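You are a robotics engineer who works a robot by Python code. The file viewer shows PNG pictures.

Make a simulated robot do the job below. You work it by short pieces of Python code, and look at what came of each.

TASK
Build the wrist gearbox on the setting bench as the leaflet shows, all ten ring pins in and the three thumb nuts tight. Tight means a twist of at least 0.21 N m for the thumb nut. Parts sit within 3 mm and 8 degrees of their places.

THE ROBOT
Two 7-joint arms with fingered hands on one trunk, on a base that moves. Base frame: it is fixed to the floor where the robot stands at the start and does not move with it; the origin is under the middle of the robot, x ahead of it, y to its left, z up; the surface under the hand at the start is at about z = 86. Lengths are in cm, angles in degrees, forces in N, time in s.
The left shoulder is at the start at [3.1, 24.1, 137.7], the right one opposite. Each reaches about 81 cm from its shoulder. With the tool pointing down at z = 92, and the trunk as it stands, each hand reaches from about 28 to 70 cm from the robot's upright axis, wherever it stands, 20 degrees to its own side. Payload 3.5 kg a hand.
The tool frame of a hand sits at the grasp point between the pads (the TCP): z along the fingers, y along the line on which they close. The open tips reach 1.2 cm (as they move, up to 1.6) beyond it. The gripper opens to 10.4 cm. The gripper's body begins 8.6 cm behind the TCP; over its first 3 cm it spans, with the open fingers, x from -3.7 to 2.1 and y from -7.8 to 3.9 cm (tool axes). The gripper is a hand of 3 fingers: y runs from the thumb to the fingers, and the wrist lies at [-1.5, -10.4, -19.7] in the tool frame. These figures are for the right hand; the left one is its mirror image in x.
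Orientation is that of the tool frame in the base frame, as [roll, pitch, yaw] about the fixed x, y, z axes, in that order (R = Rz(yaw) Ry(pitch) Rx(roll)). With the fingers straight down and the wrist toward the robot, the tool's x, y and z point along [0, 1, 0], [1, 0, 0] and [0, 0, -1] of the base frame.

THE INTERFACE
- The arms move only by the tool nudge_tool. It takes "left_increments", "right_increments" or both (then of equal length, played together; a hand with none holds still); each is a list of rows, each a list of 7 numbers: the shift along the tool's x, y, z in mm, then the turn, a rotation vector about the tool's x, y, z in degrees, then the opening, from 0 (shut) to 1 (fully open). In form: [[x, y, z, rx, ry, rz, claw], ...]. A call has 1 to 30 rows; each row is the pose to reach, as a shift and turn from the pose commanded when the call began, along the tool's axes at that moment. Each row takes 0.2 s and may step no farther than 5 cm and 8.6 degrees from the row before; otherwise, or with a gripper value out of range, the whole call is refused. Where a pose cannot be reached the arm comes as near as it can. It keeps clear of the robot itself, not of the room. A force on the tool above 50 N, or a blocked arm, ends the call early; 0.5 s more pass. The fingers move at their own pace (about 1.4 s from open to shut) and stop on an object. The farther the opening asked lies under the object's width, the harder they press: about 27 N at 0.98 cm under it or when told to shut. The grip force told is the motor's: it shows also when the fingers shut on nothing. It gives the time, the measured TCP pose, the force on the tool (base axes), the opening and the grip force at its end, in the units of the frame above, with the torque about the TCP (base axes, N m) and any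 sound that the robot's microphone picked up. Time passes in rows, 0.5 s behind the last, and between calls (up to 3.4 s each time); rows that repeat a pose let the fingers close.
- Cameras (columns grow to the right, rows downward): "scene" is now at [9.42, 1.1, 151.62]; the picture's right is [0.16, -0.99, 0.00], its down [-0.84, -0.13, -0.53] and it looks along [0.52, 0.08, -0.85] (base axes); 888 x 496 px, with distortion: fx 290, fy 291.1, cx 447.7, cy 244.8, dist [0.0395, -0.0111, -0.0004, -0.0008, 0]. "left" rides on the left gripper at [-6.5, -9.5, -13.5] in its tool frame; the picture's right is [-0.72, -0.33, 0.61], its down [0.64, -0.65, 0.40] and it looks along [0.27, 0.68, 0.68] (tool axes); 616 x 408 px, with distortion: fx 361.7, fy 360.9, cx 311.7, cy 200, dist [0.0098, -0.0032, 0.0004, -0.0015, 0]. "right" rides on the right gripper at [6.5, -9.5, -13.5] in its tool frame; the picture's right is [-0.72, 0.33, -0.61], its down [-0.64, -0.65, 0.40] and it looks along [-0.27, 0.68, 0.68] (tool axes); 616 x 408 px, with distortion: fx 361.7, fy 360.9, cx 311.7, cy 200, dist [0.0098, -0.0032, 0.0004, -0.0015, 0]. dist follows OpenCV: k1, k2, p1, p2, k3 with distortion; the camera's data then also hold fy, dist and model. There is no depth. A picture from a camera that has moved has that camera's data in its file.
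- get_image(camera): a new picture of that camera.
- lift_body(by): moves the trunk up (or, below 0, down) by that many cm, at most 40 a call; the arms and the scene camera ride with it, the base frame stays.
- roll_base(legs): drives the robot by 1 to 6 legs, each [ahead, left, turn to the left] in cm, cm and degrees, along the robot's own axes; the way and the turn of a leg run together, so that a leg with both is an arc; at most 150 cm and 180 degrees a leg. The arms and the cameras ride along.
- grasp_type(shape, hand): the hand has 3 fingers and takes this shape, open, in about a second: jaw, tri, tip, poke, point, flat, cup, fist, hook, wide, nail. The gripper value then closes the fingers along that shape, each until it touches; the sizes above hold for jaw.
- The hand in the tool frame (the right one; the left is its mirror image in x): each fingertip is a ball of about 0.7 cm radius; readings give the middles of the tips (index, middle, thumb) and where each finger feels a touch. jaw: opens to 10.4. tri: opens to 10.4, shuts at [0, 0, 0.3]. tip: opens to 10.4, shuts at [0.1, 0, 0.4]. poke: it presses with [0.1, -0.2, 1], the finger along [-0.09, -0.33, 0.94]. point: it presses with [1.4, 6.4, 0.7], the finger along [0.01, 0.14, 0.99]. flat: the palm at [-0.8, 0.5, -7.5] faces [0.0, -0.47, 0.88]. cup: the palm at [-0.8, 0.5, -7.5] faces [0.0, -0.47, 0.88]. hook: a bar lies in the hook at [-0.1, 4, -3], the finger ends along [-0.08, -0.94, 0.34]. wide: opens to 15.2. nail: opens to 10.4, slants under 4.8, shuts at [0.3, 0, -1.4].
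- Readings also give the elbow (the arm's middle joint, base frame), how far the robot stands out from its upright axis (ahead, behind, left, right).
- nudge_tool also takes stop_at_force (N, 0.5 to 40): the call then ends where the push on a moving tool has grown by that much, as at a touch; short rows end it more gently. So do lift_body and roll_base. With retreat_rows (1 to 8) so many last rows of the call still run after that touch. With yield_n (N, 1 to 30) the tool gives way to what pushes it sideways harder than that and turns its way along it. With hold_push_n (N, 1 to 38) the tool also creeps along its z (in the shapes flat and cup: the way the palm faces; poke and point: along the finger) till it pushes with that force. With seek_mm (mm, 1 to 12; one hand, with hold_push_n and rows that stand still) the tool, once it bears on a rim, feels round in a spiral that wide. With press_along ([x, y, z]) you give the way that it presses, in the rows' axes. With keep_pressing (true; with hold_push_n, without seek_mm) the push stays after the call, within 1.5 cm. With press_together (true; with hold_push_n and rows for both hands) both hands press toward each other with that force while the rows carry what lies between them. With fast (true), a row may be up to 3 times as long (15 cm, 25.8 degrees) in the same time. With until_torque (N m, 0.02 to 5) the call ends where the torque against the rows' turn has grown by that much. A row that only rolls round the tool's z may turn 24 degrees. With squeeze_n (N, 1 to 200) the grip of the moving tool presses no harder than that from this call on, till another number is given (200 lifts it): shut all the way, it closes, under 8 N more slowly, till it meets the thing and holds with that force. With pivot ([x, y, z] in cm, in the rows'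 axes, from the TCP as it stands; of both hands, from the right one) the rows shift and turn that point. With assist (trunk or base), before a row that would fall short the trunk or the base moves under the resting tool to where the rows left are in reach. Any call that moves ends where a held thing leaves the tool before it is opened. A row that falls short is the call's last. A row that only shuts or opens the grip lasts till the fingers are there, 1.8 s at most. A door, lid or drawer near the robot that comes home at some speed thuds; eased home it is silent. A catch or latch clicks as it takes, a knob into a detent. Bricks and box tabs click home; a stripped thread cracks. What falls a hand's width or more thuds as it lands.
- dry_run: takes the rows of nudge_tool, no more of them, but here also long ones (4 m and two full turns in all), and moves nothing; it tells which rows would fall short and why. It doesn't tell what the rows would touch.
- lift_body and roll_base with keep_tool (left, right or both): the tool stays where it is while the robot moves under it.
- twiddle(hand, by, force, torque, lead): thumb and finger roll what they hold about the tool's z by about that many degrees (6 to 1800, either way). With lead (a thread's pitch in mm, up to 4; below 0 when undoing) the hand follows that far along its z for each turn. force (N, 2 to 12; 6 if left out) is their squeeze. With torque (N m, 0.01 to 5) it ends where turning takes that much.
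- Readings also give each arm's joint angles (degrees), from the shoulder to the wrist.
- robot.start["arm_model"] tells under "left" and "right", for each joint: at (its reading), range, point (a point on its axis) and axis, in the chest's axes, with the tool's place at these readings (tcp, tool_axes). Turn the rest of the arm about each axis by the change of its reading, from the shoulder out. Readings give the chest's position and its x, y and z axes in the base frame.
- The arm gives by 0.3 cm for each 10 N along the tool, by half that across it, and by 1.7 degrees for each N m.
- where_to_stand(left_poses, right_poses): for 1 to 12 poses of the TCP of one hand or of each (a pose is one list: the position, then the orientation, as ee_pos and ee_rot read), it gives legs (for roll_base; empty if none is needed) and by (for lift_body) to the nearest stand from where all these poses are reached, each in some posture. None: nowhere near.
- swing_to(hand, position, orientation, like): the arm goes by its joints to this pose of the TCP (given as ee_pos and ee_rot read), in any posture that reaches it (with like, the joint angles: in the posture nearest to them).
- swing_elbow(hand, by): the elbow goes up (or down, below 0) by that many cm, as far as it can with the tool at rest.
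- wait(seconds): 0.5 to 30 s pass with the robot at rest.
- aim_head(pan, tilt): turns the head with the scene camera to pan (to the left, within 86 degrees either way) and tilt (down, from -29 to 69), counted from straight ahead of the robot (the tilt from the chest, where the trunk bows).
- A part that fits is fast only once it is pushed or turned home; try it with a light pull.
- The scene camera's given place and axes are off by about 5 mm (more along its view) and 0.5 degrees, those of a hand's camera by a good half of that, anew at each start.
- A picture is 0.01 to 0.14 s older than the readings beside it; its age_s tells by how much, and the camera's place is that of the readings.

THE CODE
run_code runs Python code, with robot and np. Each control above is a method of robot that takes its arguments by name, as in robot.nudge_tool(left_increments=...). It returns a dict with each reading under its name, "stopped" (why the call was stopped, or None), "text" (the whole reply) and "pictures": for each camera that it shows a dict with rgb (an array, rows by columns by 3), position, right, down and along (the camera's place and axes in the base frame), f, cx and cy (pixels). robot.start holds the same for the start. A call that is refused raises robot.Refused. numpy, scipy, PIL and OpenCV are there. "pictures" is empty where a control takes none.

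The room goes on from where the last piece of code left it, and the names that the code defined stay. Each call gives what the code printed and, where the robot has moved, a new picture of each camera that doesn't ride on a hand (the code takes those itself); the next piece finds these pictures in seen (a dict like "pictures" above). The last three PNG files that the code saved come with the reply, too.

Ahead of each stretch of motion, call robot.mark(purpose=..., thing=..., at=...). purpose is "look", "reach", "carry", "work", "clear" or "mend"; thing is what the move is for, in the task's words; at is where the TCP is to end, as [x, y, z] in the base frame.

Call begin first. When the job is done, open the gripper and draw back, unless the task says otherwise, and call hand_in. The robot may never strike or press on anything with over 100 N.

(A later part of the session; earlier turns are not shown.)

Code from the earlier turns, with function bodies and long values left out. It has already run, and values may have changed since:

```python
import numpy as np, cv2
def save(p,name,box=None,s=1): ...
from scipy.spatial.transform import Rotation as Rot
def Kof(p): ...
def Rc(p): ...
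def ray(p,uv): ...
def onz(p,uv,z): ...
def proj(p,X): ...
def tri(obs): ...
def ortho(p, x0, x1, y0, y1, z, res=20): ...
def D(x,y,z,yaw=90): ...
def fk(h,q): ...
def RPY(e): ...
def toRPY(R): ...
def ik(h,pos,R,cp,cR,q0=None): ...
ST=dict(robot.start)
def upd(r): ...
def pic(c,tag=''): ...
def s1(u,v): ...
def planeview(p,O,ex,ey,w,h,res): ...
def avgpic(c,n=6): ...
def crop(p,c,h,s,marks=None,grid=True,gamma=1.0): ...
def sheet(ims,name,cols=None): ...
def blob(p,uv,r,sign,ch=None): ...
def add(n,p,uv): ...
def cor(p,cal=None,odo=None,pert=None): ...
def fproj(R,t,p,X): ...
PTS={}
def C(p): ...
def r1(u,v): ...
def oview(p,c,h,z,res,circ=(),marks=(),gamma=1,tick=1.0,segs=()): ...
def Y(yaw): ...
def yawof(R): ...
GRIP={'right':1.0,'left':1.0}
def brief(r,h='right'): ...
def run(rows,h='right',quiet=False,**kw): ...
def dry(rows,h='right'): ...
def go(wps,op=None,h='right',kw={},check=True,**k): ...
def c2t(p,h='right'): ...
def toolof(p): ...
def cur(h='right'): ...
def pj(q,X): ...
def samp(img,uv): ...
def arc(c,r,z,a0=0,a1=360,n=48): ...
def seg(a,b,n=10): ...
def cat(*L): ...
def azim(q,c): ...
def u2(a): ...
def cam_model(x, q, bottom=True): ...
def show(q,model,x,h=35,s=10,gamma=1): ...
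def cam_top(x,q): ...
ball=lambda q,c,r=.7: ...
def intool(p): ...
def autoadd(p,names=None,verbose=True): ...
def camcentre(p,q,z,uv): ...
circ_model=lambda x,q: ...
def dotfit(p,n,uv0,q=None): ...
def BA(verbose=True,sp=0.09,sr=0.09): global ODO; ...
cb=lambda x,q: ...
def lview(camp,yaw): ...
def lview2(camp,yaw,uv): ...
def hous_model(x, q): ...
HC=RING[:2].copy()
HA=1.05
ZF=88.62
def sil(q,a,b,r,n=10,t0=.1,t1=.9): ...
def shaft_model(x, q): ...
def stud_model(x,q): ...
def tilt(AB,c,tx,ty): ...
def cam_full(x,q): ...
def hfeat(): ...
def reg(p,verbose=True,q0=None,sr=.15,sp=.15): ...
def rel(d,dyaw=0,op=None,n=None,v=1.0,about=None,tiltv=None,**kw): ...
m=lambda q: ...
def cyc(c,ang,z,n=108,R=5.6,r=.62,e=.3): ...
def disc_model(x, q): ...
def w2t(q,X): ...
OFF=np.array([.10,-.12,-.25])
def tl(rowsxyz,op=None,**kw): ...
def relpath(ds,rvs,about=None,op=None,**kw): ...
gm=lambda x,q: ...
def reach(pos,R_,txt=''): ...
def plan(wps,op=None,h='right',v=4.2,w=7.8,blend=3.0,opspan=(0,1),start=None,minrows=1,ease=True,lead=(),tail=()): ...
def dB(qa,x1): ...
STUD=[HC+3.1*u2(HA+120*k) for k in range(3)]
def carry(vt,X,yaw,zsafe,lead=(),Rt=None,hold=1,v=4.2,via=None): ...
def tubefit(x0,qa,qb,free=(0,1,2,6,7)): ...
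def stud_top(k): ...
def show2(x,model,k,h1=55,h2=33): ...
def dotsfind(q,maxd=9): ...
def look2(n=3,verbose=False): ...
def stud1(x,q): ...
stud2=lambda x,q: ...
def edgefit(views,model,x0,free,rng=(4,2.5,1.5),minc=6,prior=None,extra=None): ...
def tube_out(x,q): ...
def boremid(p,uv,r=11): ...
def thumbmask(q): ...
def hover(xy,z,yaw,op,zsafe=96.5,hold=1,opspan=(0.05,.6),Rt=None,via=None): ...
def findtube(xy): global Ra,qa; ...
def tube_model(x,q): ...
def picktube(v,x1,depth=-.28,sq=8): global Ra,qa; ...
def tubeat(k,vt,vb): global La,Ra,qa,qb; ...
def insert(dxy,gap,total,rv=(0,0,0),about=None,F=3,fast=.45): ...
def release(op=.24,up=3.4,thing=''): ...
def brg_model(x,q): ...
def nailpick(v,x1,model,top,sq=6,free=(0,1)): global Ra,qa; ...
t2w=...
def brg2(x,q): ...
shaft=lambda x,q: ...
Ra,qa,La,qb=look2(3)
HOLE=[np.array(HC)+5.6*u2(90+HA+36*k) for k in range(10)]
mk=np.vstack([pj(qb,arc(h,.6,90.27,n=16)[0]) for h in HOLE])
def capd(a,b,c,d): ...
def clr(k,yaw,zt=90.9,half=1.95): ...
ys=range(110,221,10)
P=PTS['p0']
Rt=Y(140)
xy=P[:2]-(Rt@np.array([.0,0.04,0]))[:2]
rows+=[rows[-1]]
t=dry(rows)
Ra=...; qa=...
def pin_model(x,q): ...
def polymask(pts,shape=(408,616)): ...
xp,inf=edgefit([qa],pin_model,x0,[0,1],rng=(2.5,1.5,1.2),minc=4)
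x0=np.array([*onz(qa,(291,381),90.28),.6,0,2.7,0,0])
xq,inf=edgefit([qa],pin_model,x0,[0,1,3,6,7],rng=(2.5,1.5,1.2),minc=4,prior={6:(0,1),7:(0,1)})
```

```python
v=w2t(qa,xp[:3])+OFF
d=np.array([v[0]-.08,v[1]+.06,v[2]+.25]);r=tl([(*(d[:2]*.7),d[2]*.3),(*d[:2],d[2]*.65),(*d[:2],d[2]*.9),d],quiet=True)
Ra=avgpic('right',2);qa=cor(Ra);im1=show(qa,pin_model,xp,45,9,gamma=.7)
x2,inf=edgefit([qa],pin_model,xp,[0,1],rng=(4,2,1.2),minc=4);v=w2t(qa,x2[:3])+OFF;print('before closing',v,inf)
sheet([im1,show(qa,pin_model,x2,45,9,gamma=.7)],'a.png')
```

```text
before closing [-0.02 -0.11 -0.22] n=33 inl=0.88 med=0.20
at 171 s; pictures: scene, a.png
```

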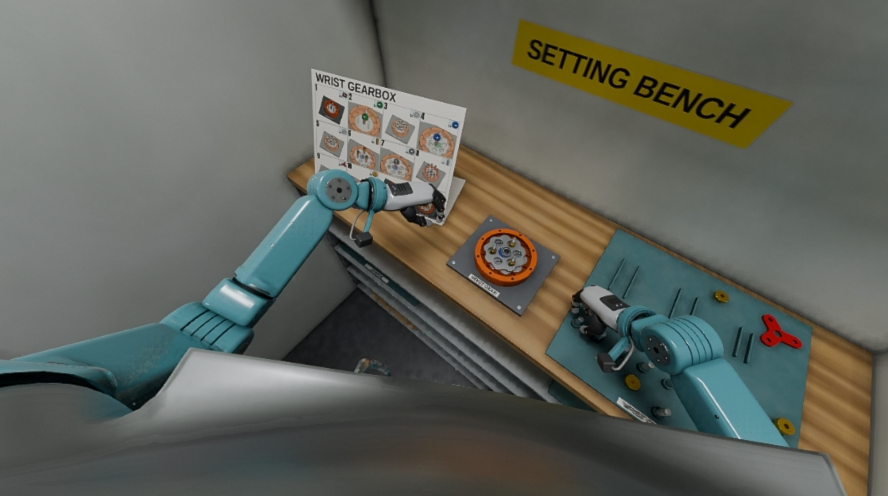

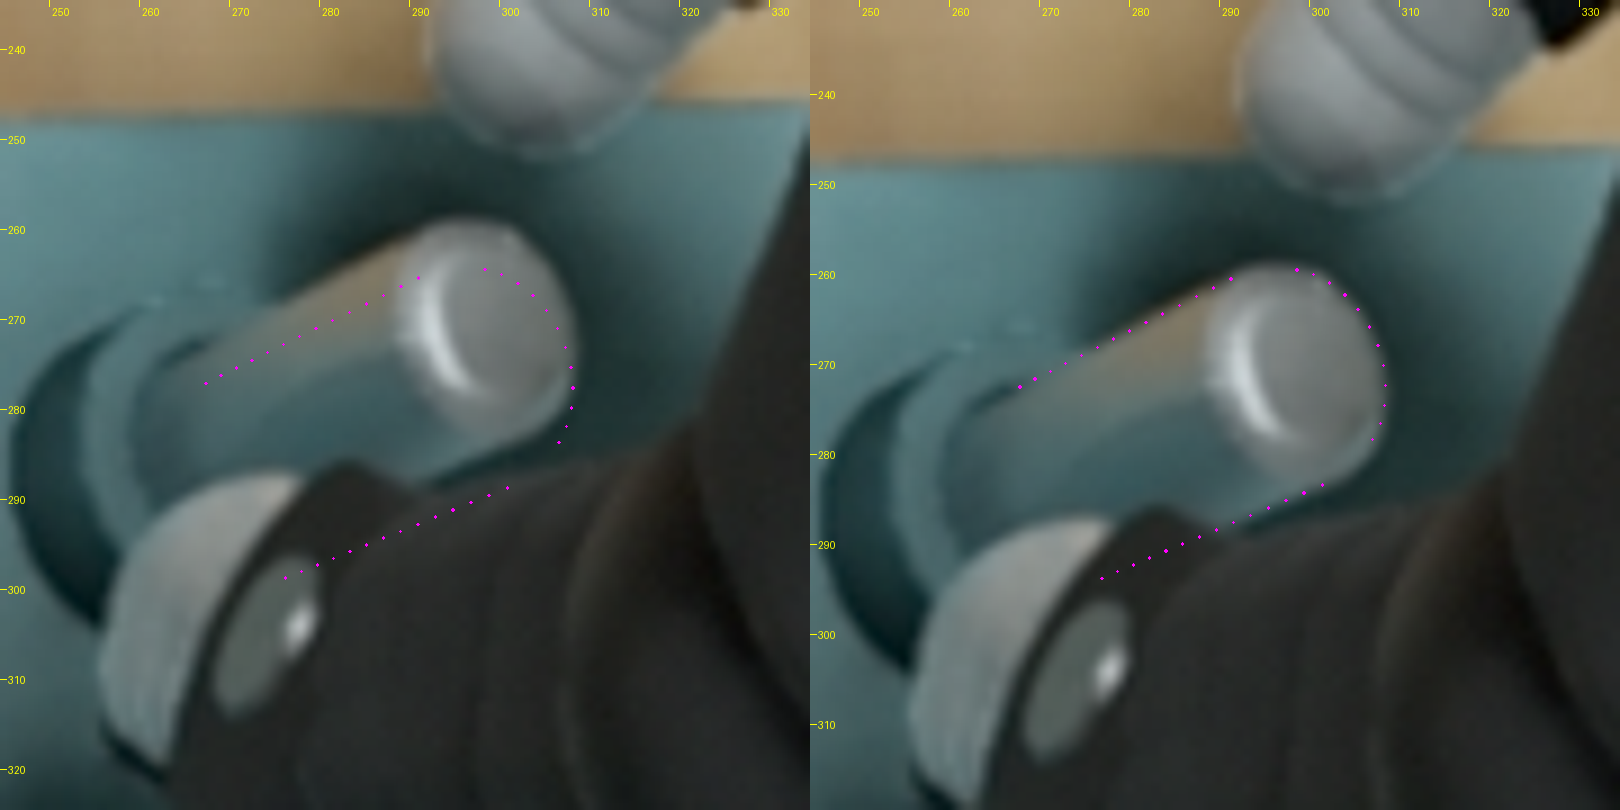

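```python
r=run([[-.6,0,0,0,0,0,0.0]],squeeze_n=8)
Ra=avgpic('right',3);qa=cor(Ra)
x3,inf=edgefit([qa],pin_model,[*onz(qa,(298.5,270.5),90.28),*x2[3:]],[0,1],rng=(4,2,1.2),minc=4);v=w2t(qa,x3[:3])+OFF;print('held',v,inf)
sheet([show(qa,pin_model,x3,45,10,gamma=.7)],'a.png')
```

```text
t 172.1 pos [47.44, 12.64, 90.24] rot [180.0, 0.0, 140.3] F [-0.1, 0.3, 0.0] T [0.02, 0.0, 0.0] w 0.65 grip 8.1 
  tips [[0.13, 0.95, 0.41], [-0.82, -0.32, -5.09], [0.02, -1.3, 0.28]] q [-14.5, 31.1, -12.2, 116.5, 22.6, -54.6, 4.3]  
  | right_touch: [[0.04, 0.35, 0.38], -, [-0.15, -0.73, 0.27]]
  | right joints allow a turn about the tool's z of: [50.0, -240.0]
held [ 0.08 -0.24 -0.34] n=27 inl=0.70 med=0.27
at 172 s; pictures: scene, a.png
```

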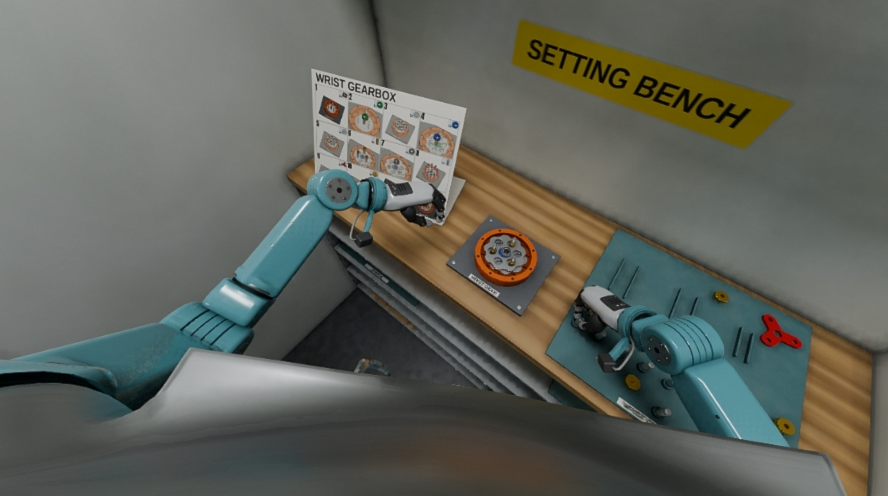

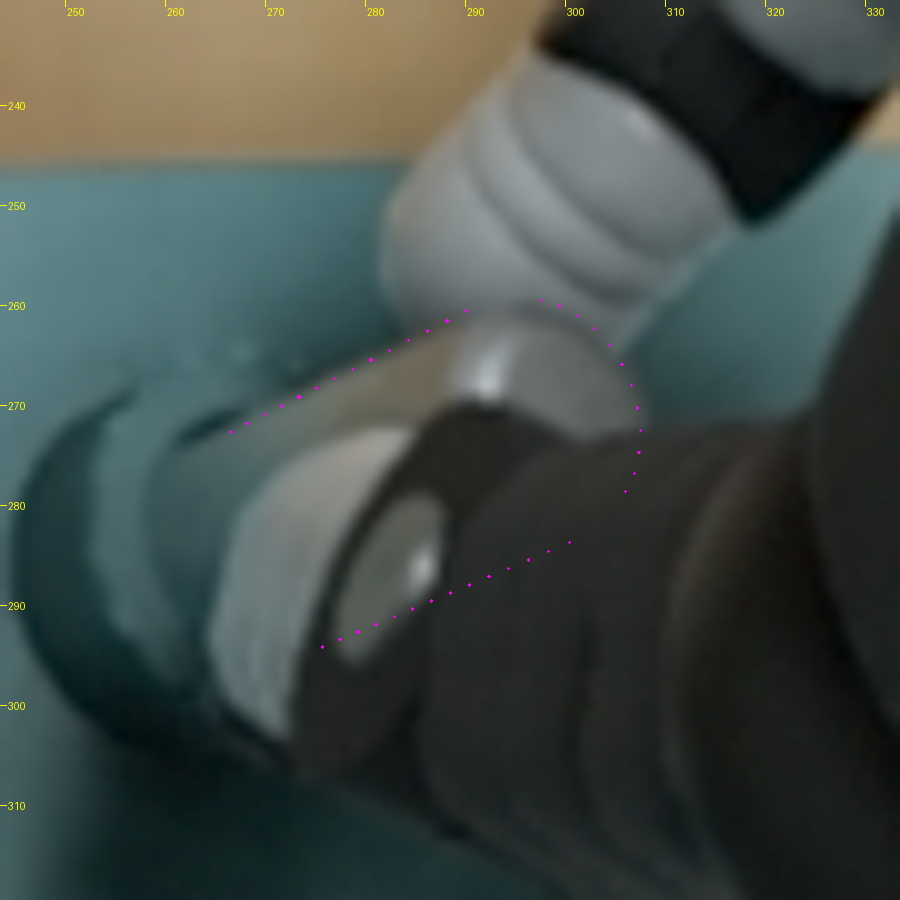

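```python
def carrypin(k,yaw,vt,ztop=94.55,zs=97.3,mark=True,n=None):
    p,R=cur();Rt=Y(yaw);tg=np.array([*HOLE[k],ztop])-Rt@vt
    d=tg[:2]-p[:2];d/=np.linalg.norm(d);dy=((yaw-yawof(R)+180)%360-180)
    wp=[((p[0],p[1],max(p[2]+4.6,zs-2.4)),None),((*(tg[:2]-d*5),zs),RPY([0,0,-dy*.1])@Rt),((*tg[:2],tg[2]+min(1.6,max(.8,zs-tg[2]-.6))),Rt),(tg,Rt)]
    rows=plan(wp,lead=(.5,1.0,1.8),tail=(2.2,1.1,.4),blend=2.5);rows+=[rows[-1]]
    t=robot.dry_run(right_increments=rows)['text']
    if 'would fall short' in t: print('NOT RUN',t);return None
    if mark: robot.mark(purpose="carry",thing="ring pin"+(' %d'%n if n else ''),at=[float(HOLE[k][0]),float(HOLE[k][1]),91.7])
    return run(rows)
vt=np.array([-.12,-.19,-.3])-OFF
r=carrypin(1,150,vt,n=1)
Ra,qa,La,qb=look2(3)
top=t2w(qa,vt);print('pred',top,top[:2]-HOLE[1])
def pin_full(x,q):
    c=x[:2];a=azim(q,c);ch=.11
    return tilt(cat(arc(c,x[3]-ch*.45,x[2]-ch*.55,a+110,a+250,12),sil(q,[*c,x[2]],[*c,x[2]-x[5]],x[3],18,.06,.94),arc(c,x[3]-ch*.1,x[2]-x[5]+ch*.9,a-70,a+70,12)),x[:3],x[6],x[7])
x0=np.array([*top,.6,0,3.7,0,0])
hk=arc(HOLE[1],.6,90.27,n=20)[0]
show2(x0,pin_full,hk,50,40)
```

```text
t 175.0 pos [48.01, 38.68, 94.64] rot [-179.6, 0.1, 149.8] F [-0.2, 0.2, -0.2] T [0.01, -0.02, -0.03] w 0.56 grip 7.8 
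  tips [[0.06, 0.78, 0.45], [-0.94, -0.32, -5.83], [0.02, -1.3, 0.28]] q [30.0, 10.5, -46.4, 87.5, 16.4, -64.7, 17.9]  
  | right_touch: [[0.04, 0.42, 0.37], -, [-0.09, -0.7, 0.31]]
  | right joints allow a turn about the tool's z of: [50.0, -90.0]
pred [48.23 38.55 94.52] [ 0.46 -0.06]
at 175 s; pictures: scene
```

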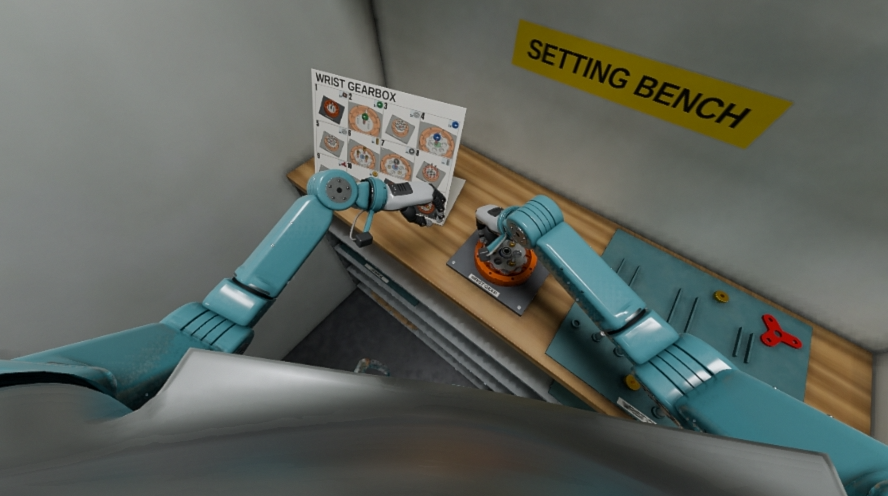

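```python
def showpin(x,k,name='a.png',model=None):
    model=model or pin_full
    hk=np.vstack([arc(HOLE[k],.6,90.27,n=12)[0],arc(HOLE[k],.62,ZF,n=12)[0]]);c=x[:3]-[0,0,2.6]
    sheet([crop(Ra,pj(qa,c)[0],55,8,np.vstack([pj(qa,model(x,qa)[0]),pj(qa,hk)]),gamma=.7),crop(La,pj(qb,c)[0],49,9,np.vstack([pj(qb,model(x,qb)[0]),pj(qb,hk)]),gamma=.7)],name)
showpin(x0,1);print(qa['dx'],qb['dx']);save(Ra,'b.png',s=2)
```

```text
[-0.06 -0.03  0.04  0.12 -0.11 -0.13] [-0.   -0.    0.02 -0.    0.01  0.  ]
at 175 s; pictures: a.png, b.png
```

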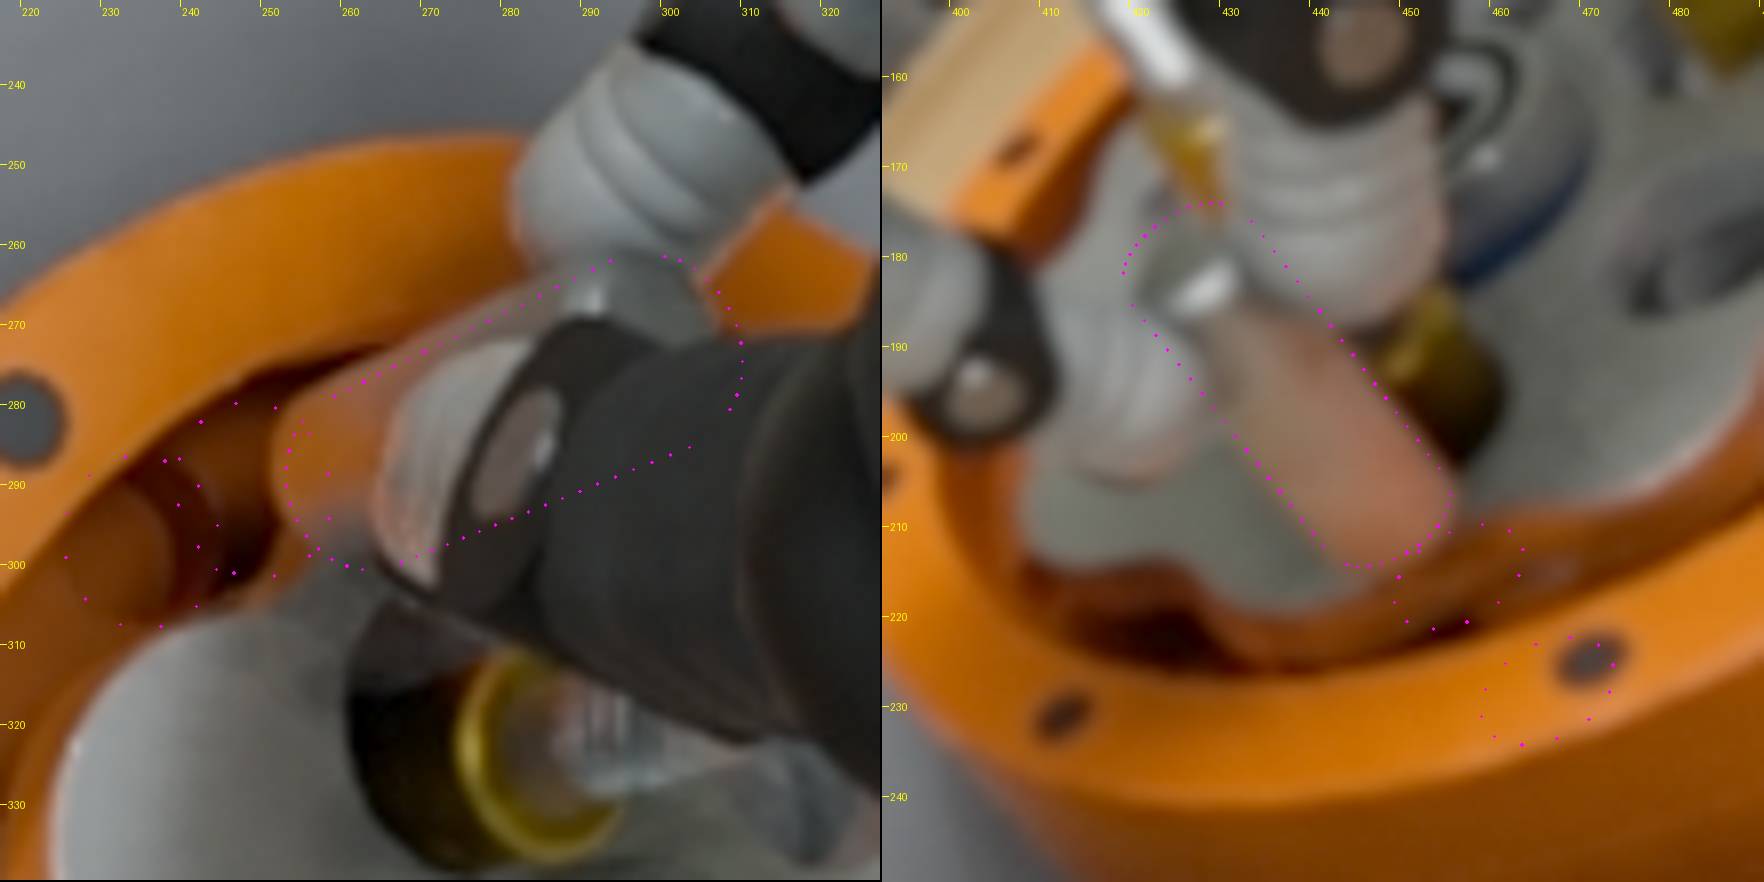

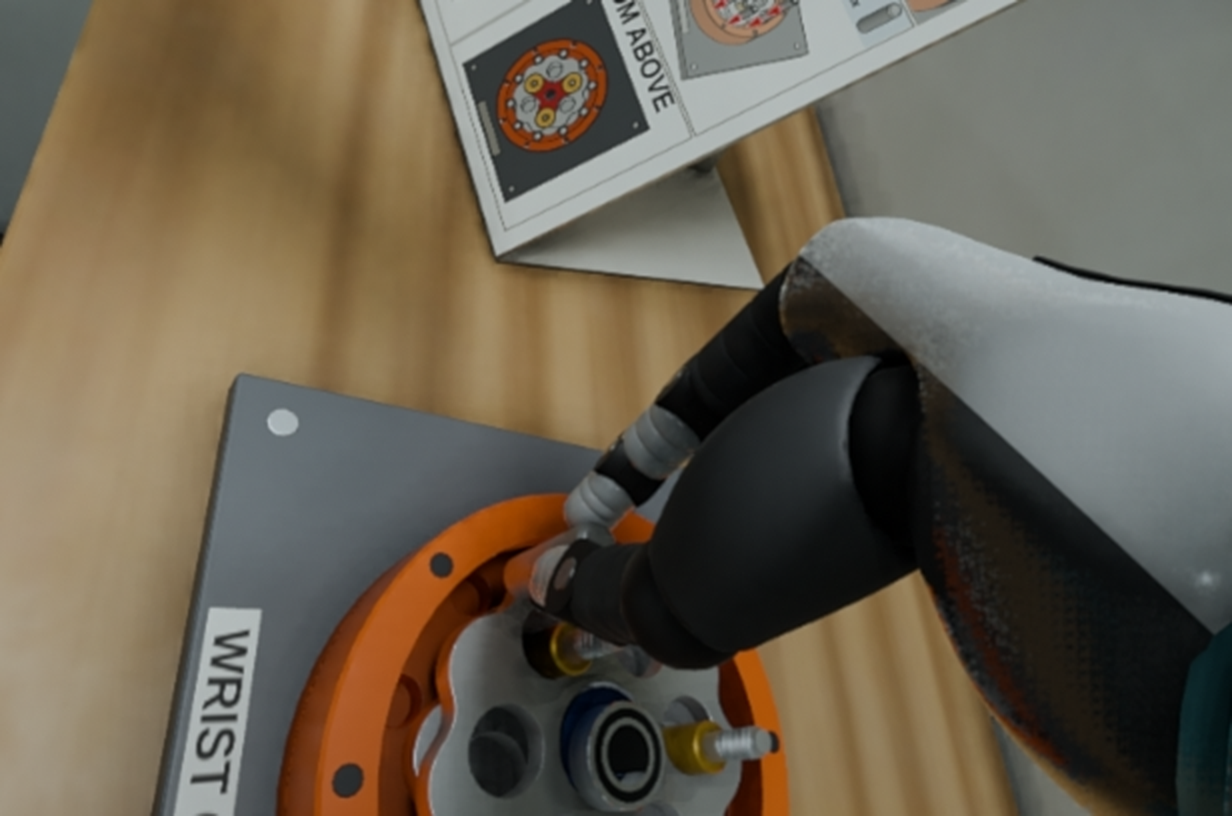

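```python
THM=polymask([(262,294),(264,282),(269,274),(278,270),(286,268),(292,267),(300,270),(330,268),(330,350),(290,320),(268,305)])
def fitpin(k,x0,views=None,rng=(3,2,1.2),L=(3.7,.05),st=2.0):
    qa['mask']=THM
    x,inf=edgefit(views or [qa,qb],pin_full,x0,[0,1,2,5,6,7],rng=rng,minc=4,prior={5:L,6:(x0[6],st),7:(x0[7],st),2:(x0[2],.2)})
    T=Rot.from_rotvec(np.radians([x[6],x[7],0])).as_matrix();bot=x[:3]+T@[0,0,-x[5]]
    print(x,inf,'bottom',bot,'off',bot[:2]-HOLE[k],'| tool top',w2t(qa,x[:3])+OFF,'bot',w2t(qa,bot)+OFF)
    return x,bot
xx,bot=fitpin(1,x0+[-.08,.03,0,0,0,0,0,0],L=(3.7,.2))
showpin(xx,1)
```

```text
[48.07 38.61 94.45  0.6   0.    3.64  0.39 -0.71] n=85 inl=0.75 med=0.27 bottom [48.12 38.64 90.81] off [0.34 0.02] | tool top [ 0.05 -0.22 -0.23] bot [ 0.03 -0.16  3.41]
at 175 s; pictures: a.png
```

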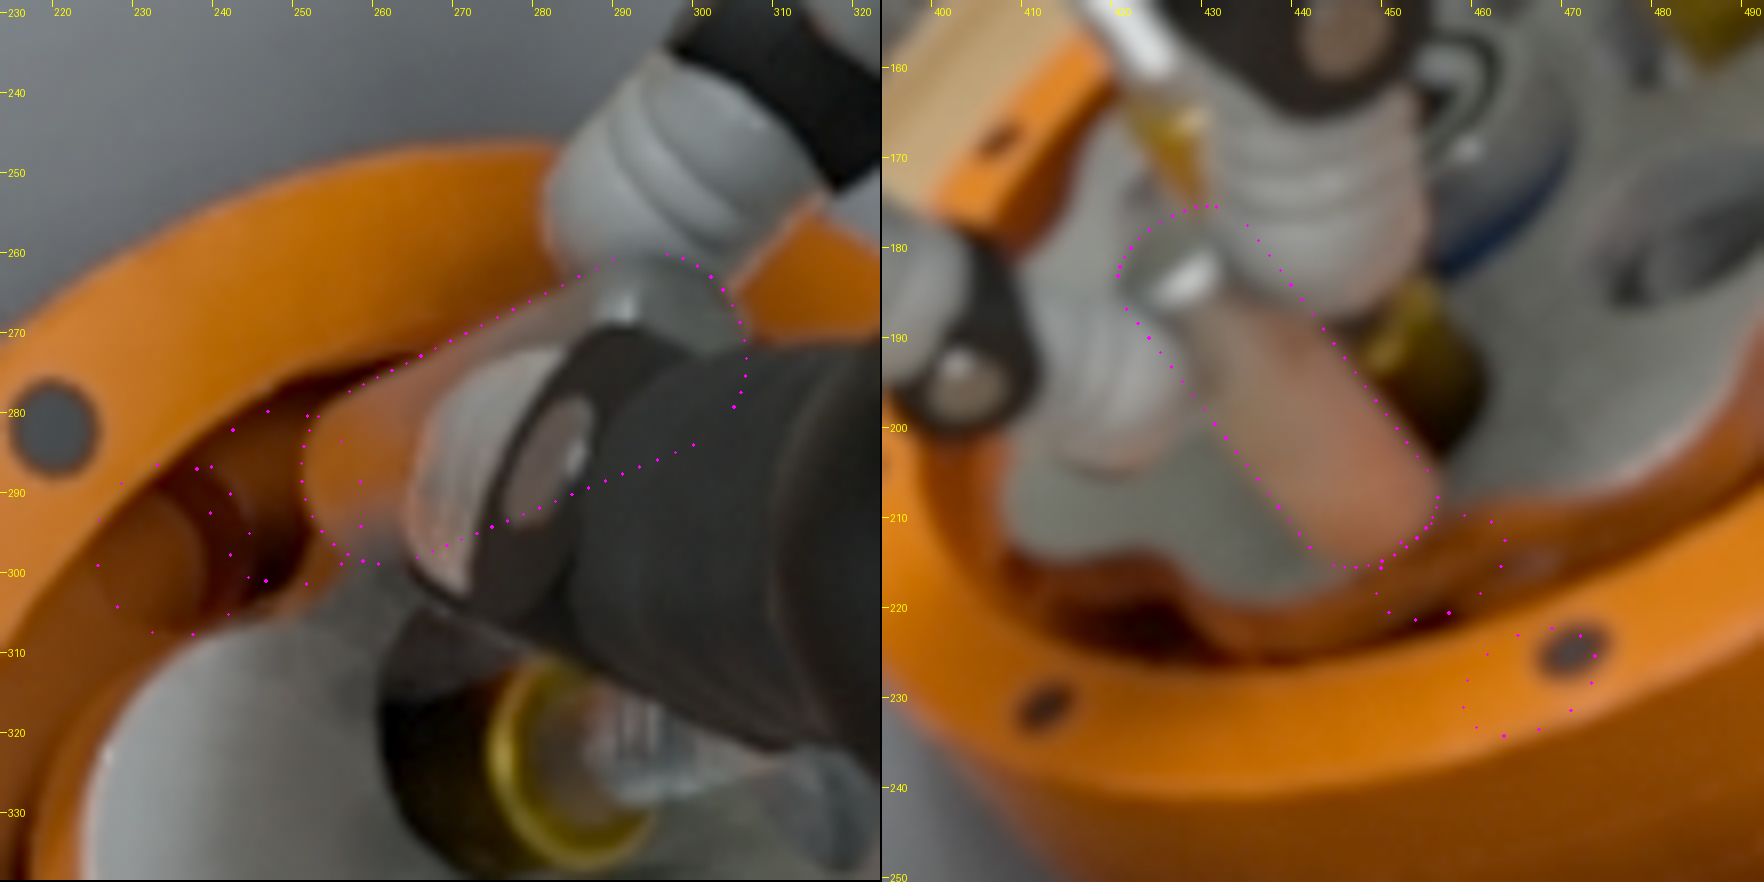

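```python
def inspin(k,bot,zend=87.95,F=3,rv=(0,0,0),about=None,bias=(0,0)):
    dxy=HOLE[k]-bot[:2]+np.array(bias);z0=bot[2]
    zs=[z for z in (90.62,90.35,89.95,89.5,89.05,88.7,88.45,88.2,zend) if z<z0-.05]
    return relpath([[*dxy,z-z0] for z in zs],[rv]*len(zs),about,stop_at_force=F)
vtop=w2t(qa,xx[:3]);vbot=w2t(qa,bot)
r=inspin(1,bot)
Ra,qa,La,qb=look2(3)
top=t2w(qa,vtop);print('pred top',top,top[:2]-HOLE[1])
def pin_up(x,q):
    c=x[:2];a=azim(q,c);ch=.11
    return tilt(cat(arc(c,x[3]-ch*.45,x[2]-ch*.55,a+110,a+250,12),sil(q,[*c,x[2]],[*c,90.2],x[3],12,.1,.95)),x[:3],x[6],x[7])
x1=np.array([*top,.6,0,3.68,0,0]);showpin(x1,1,model=pin_up)
```

```text
t 177.6 pos [47.45, 38.86, 91.84] rot [-179.7, 0.1, 149.8] F [-2.3, 1.4, 0.4] T [0.0, 0.02, -0.02] w 0.44 grip 8.5 
  tips [[0.2, 0.17, 0.22], [-0.84, -0.21, -5.93], [0.26, -0.72, 0.07]] q [28.3, 9.5, -47.2, 83.3, 14.7, -59.9, 17.8] STOP stopped in row 9 (right hand): the force on the tool changed by as much as was asked; the commanded pose now lies on the row's line, as far along as the tool got
  | right_touch: [[-0.07, 0.15, 0.72], -, [-0.14, -0.4, 0.57]]
  | right joints allow a turn about the tool's z of: [40.0, -80.0]
  | stopped in row 9 (right hand): the force on the tool changed by as much as was asked; the commanded pose now lies on the row's line, as far along as the tool got
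pred top [47.47 38.72 91.63] [-0.3  0.1]
at 178 s; pictures: scene, a.png
```

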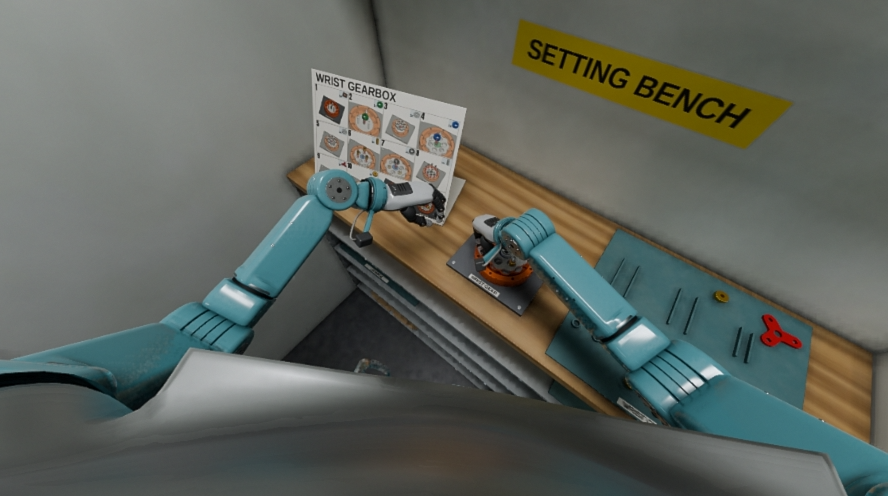

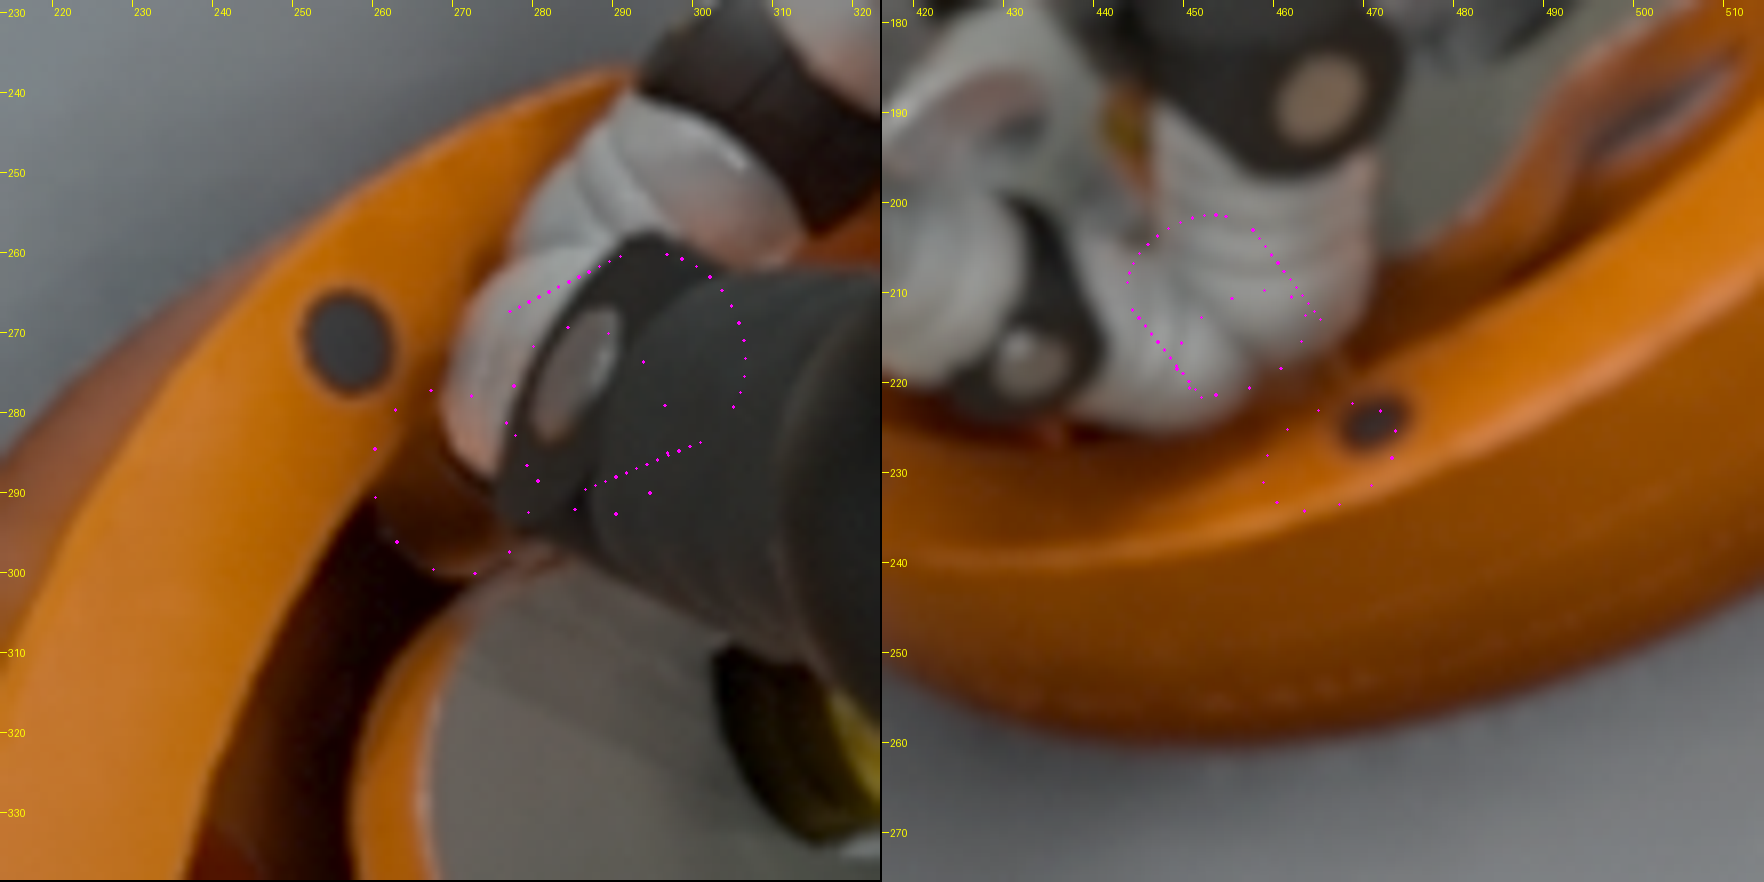

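```python
p,R=cur();robot.mark(purpose="clear",thing="ring pin 1",at=[float(p[0]),float(p[1]),float(p[2]+4)])
r=relpath([[0,0,0],[0,0,0.15],[0,0,.8],[0,0,2.3],[0,0,3.7]],[[0,0,0]]*5,op=.22)
Ra,qa,La,qb=look2(3)
x1=np.array([*HOLE[1],91.2,.6,0,3.68,0,0]);showpin(x1,1,model=pin_up)
```

```text
t 179.8 pos [47.49, 38.71, 95.33] rot [-179.6, 0.1, 149.7] F [-0.3, 0.5, 0.0] T [-0.01, -0.02, 0.01] w 2.27 grip 0.0 
  tips [[-0.04, 1.81, 0.39], [-0.92, -0.43, -4.67], [-0.01, -2.02, 0.26]] q [29.7, 10.3, -46.1, 89.5, 16.0, -66.7, 18.3]  
  | right joints allow a turn about the tool's z of: [50.0, -90.0]
at 180 s; pictures: scene, a.png
```

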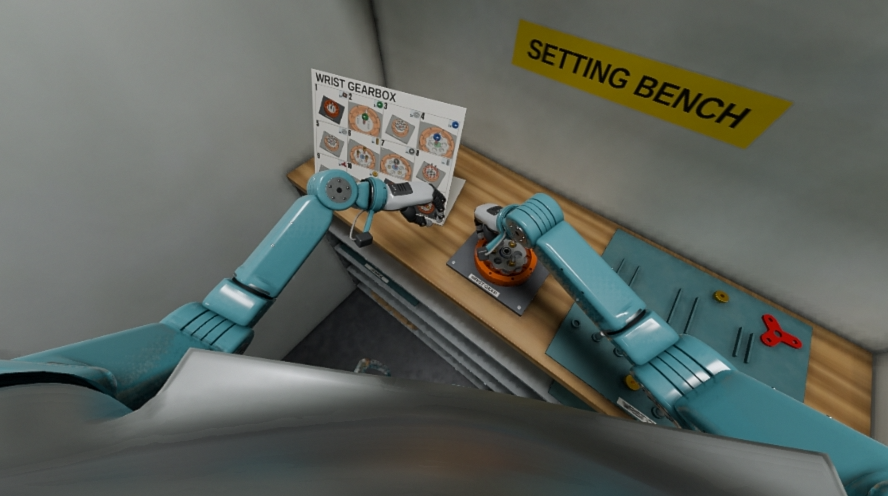

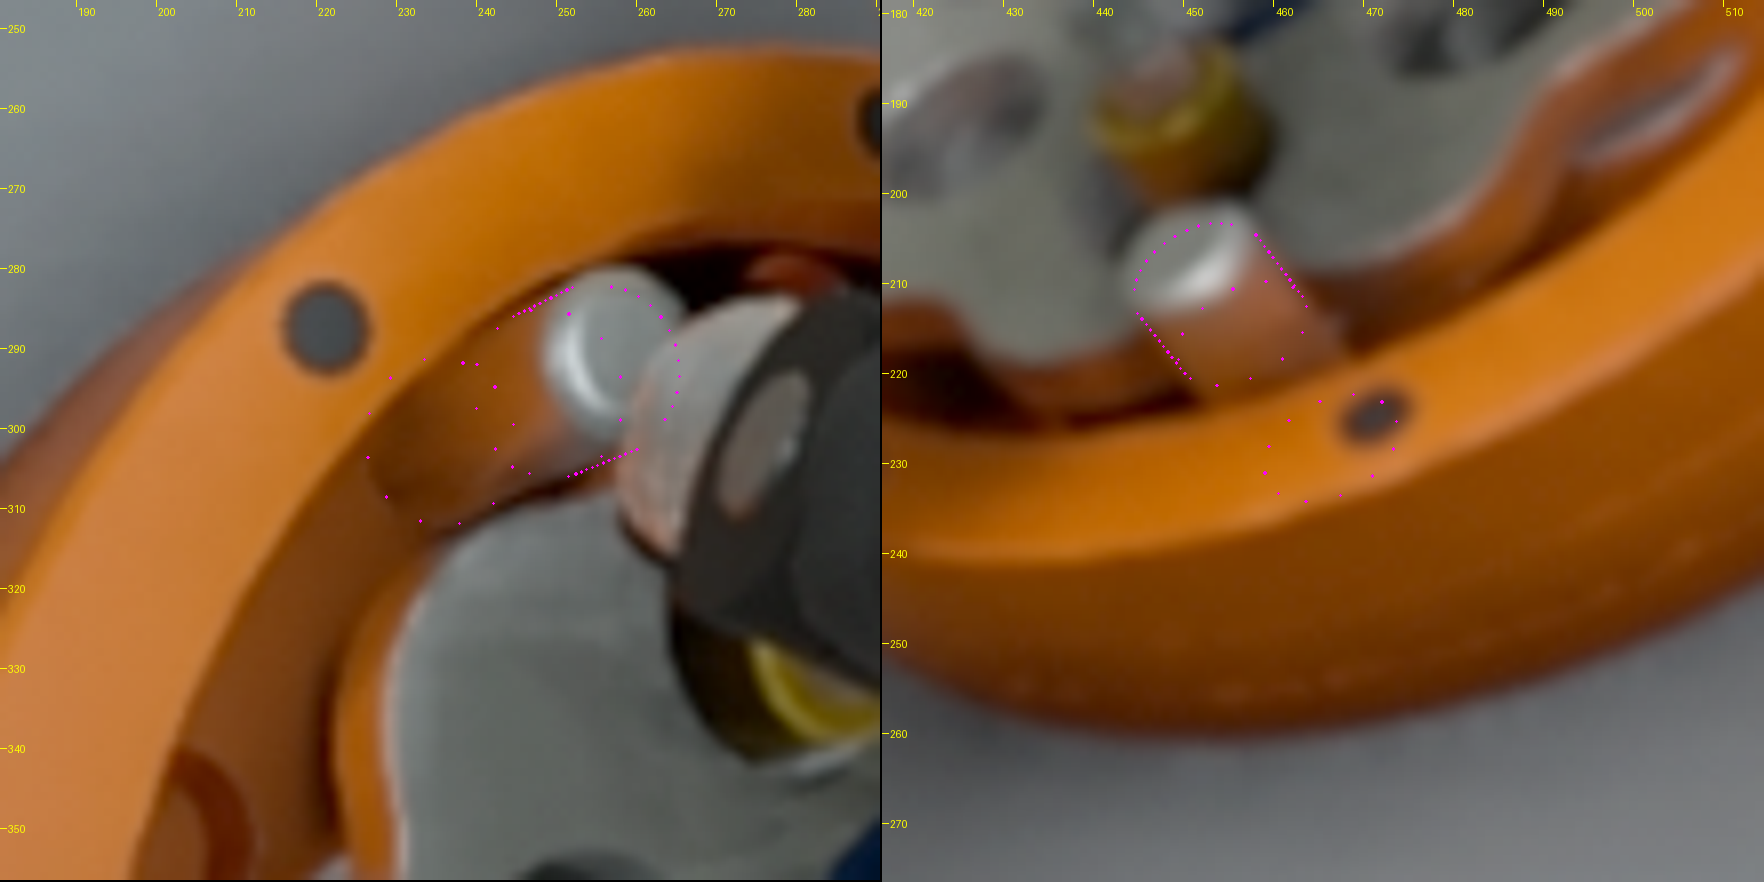

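```python
qa['mask']=polymask([(256,300),(260,290),(268,284),(280,280),(330,275),(330,350),(265,330)])
def pin_seat(x,q):
    c=x[:2];a=azim(q,c);ch=.11
    return tilt(cat(arc(c,x[3]-ch*.45,x[2]-ch*.55,a+100,a+260,16),sil(q,[*c,x[2]],[*c,90.2],x[3],10,.15,.95)),x[:3],x[6],x[7])
xs,inf=edgefit([qa,qb],pin_seat,[*HOLE[1],91.38,.6,0,3.68,0,0],[0,1,2],rng=(2,1.2),minc=4);print(xs,inf,xs[:2]-HOLE[1])
ims=[show(qa,pin_seat,xs,25,14,gamma=.7),show(qb,pin_seat,xs,25,14,gamma=.7)]
for k in (2,3):
    mk=np.vstack([pj(qa,arc(HOLE[k],.62,z,n=24)[0]) for z in (ZF,ZF-.9)])
    ims.append(crop(Ra,pj(qa,[*HOLE[k],ZF])[0],25,14,mk,gamma=.5))
sheet(ims,'a.png',2)
```

```text
[47.74 38.63 91.51  0.6   0.    3.68  0.    0.  ] n=58 inl=0.76 med=0.25 [-0.03  0.02]
at 180 s; pictures: a.png
```

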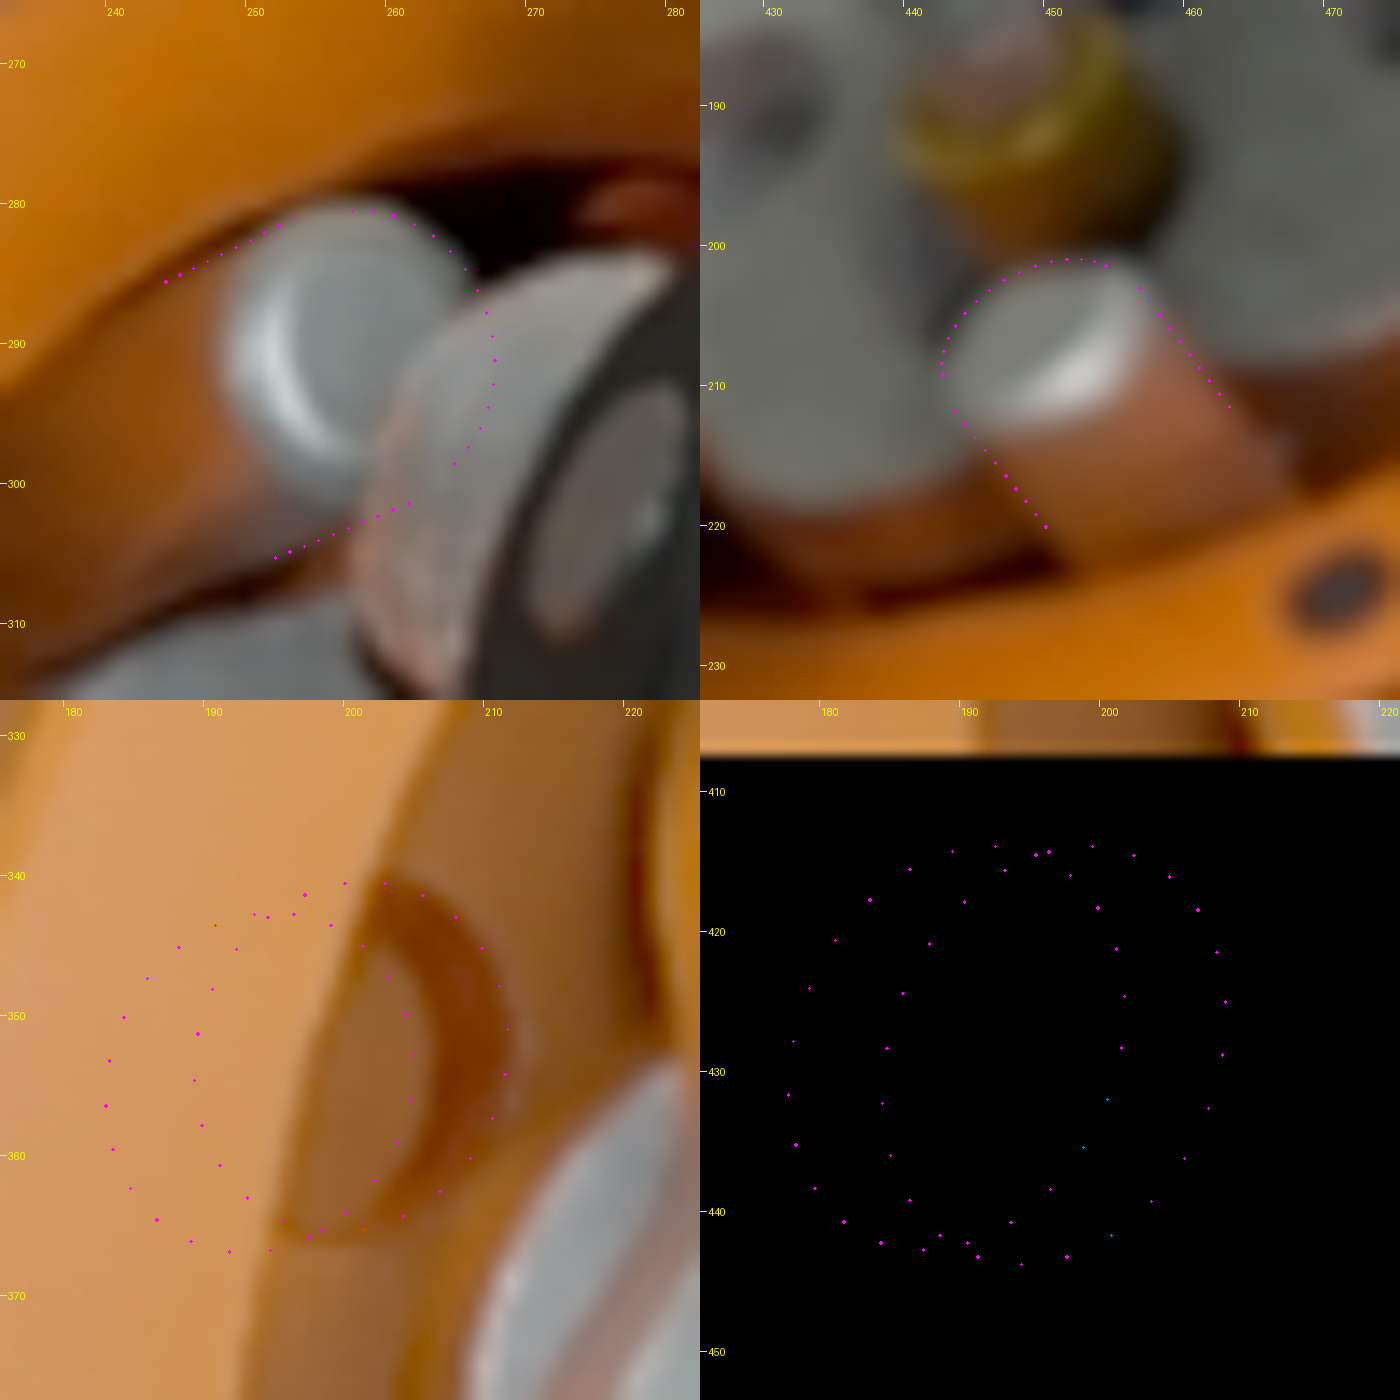

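```python
tips=np.array(ST['right_fingertips'],float);print(tips)
def ball(x,q):
    v=x[:3]-q['position'];dist=np.linalg.norm(v);v/=dist;a=np.cross(v,[0,0,1.]);a/=np.linalg.norm(a);b=np.cross(v,a)  # b points down
    if b[2]>0: b=-b
    t=np.radians(np.linspace(-100,100,30));k=x[3]/dist
    f=lambda t:x[:3]-v*x[3]*k+x[3]*np.sqrt(1-k*k)*(np.cos(t)[:,None]*b+np.sin(t)[:,None]*a)
    return f(t),f(t+.01)
qa.pop('mask',None);ims=[]
for i in (0,2):
    X=t2w(qa,tips[i]-OFF);x0=np.array([*X,.68])
    ims+= [show(qa,ball,x0,25,14,gamma=.7),show(qb,ball,x0,25,14,gamma=.7)]
sheet(ims,'a.png',2)
```

```text
[[-0.04  1.81  0.39]
 [-0.92 -0.43 -4.67]
 [-0.01 -2.02  0.26]]
at 180 s; pictures: a.png
```

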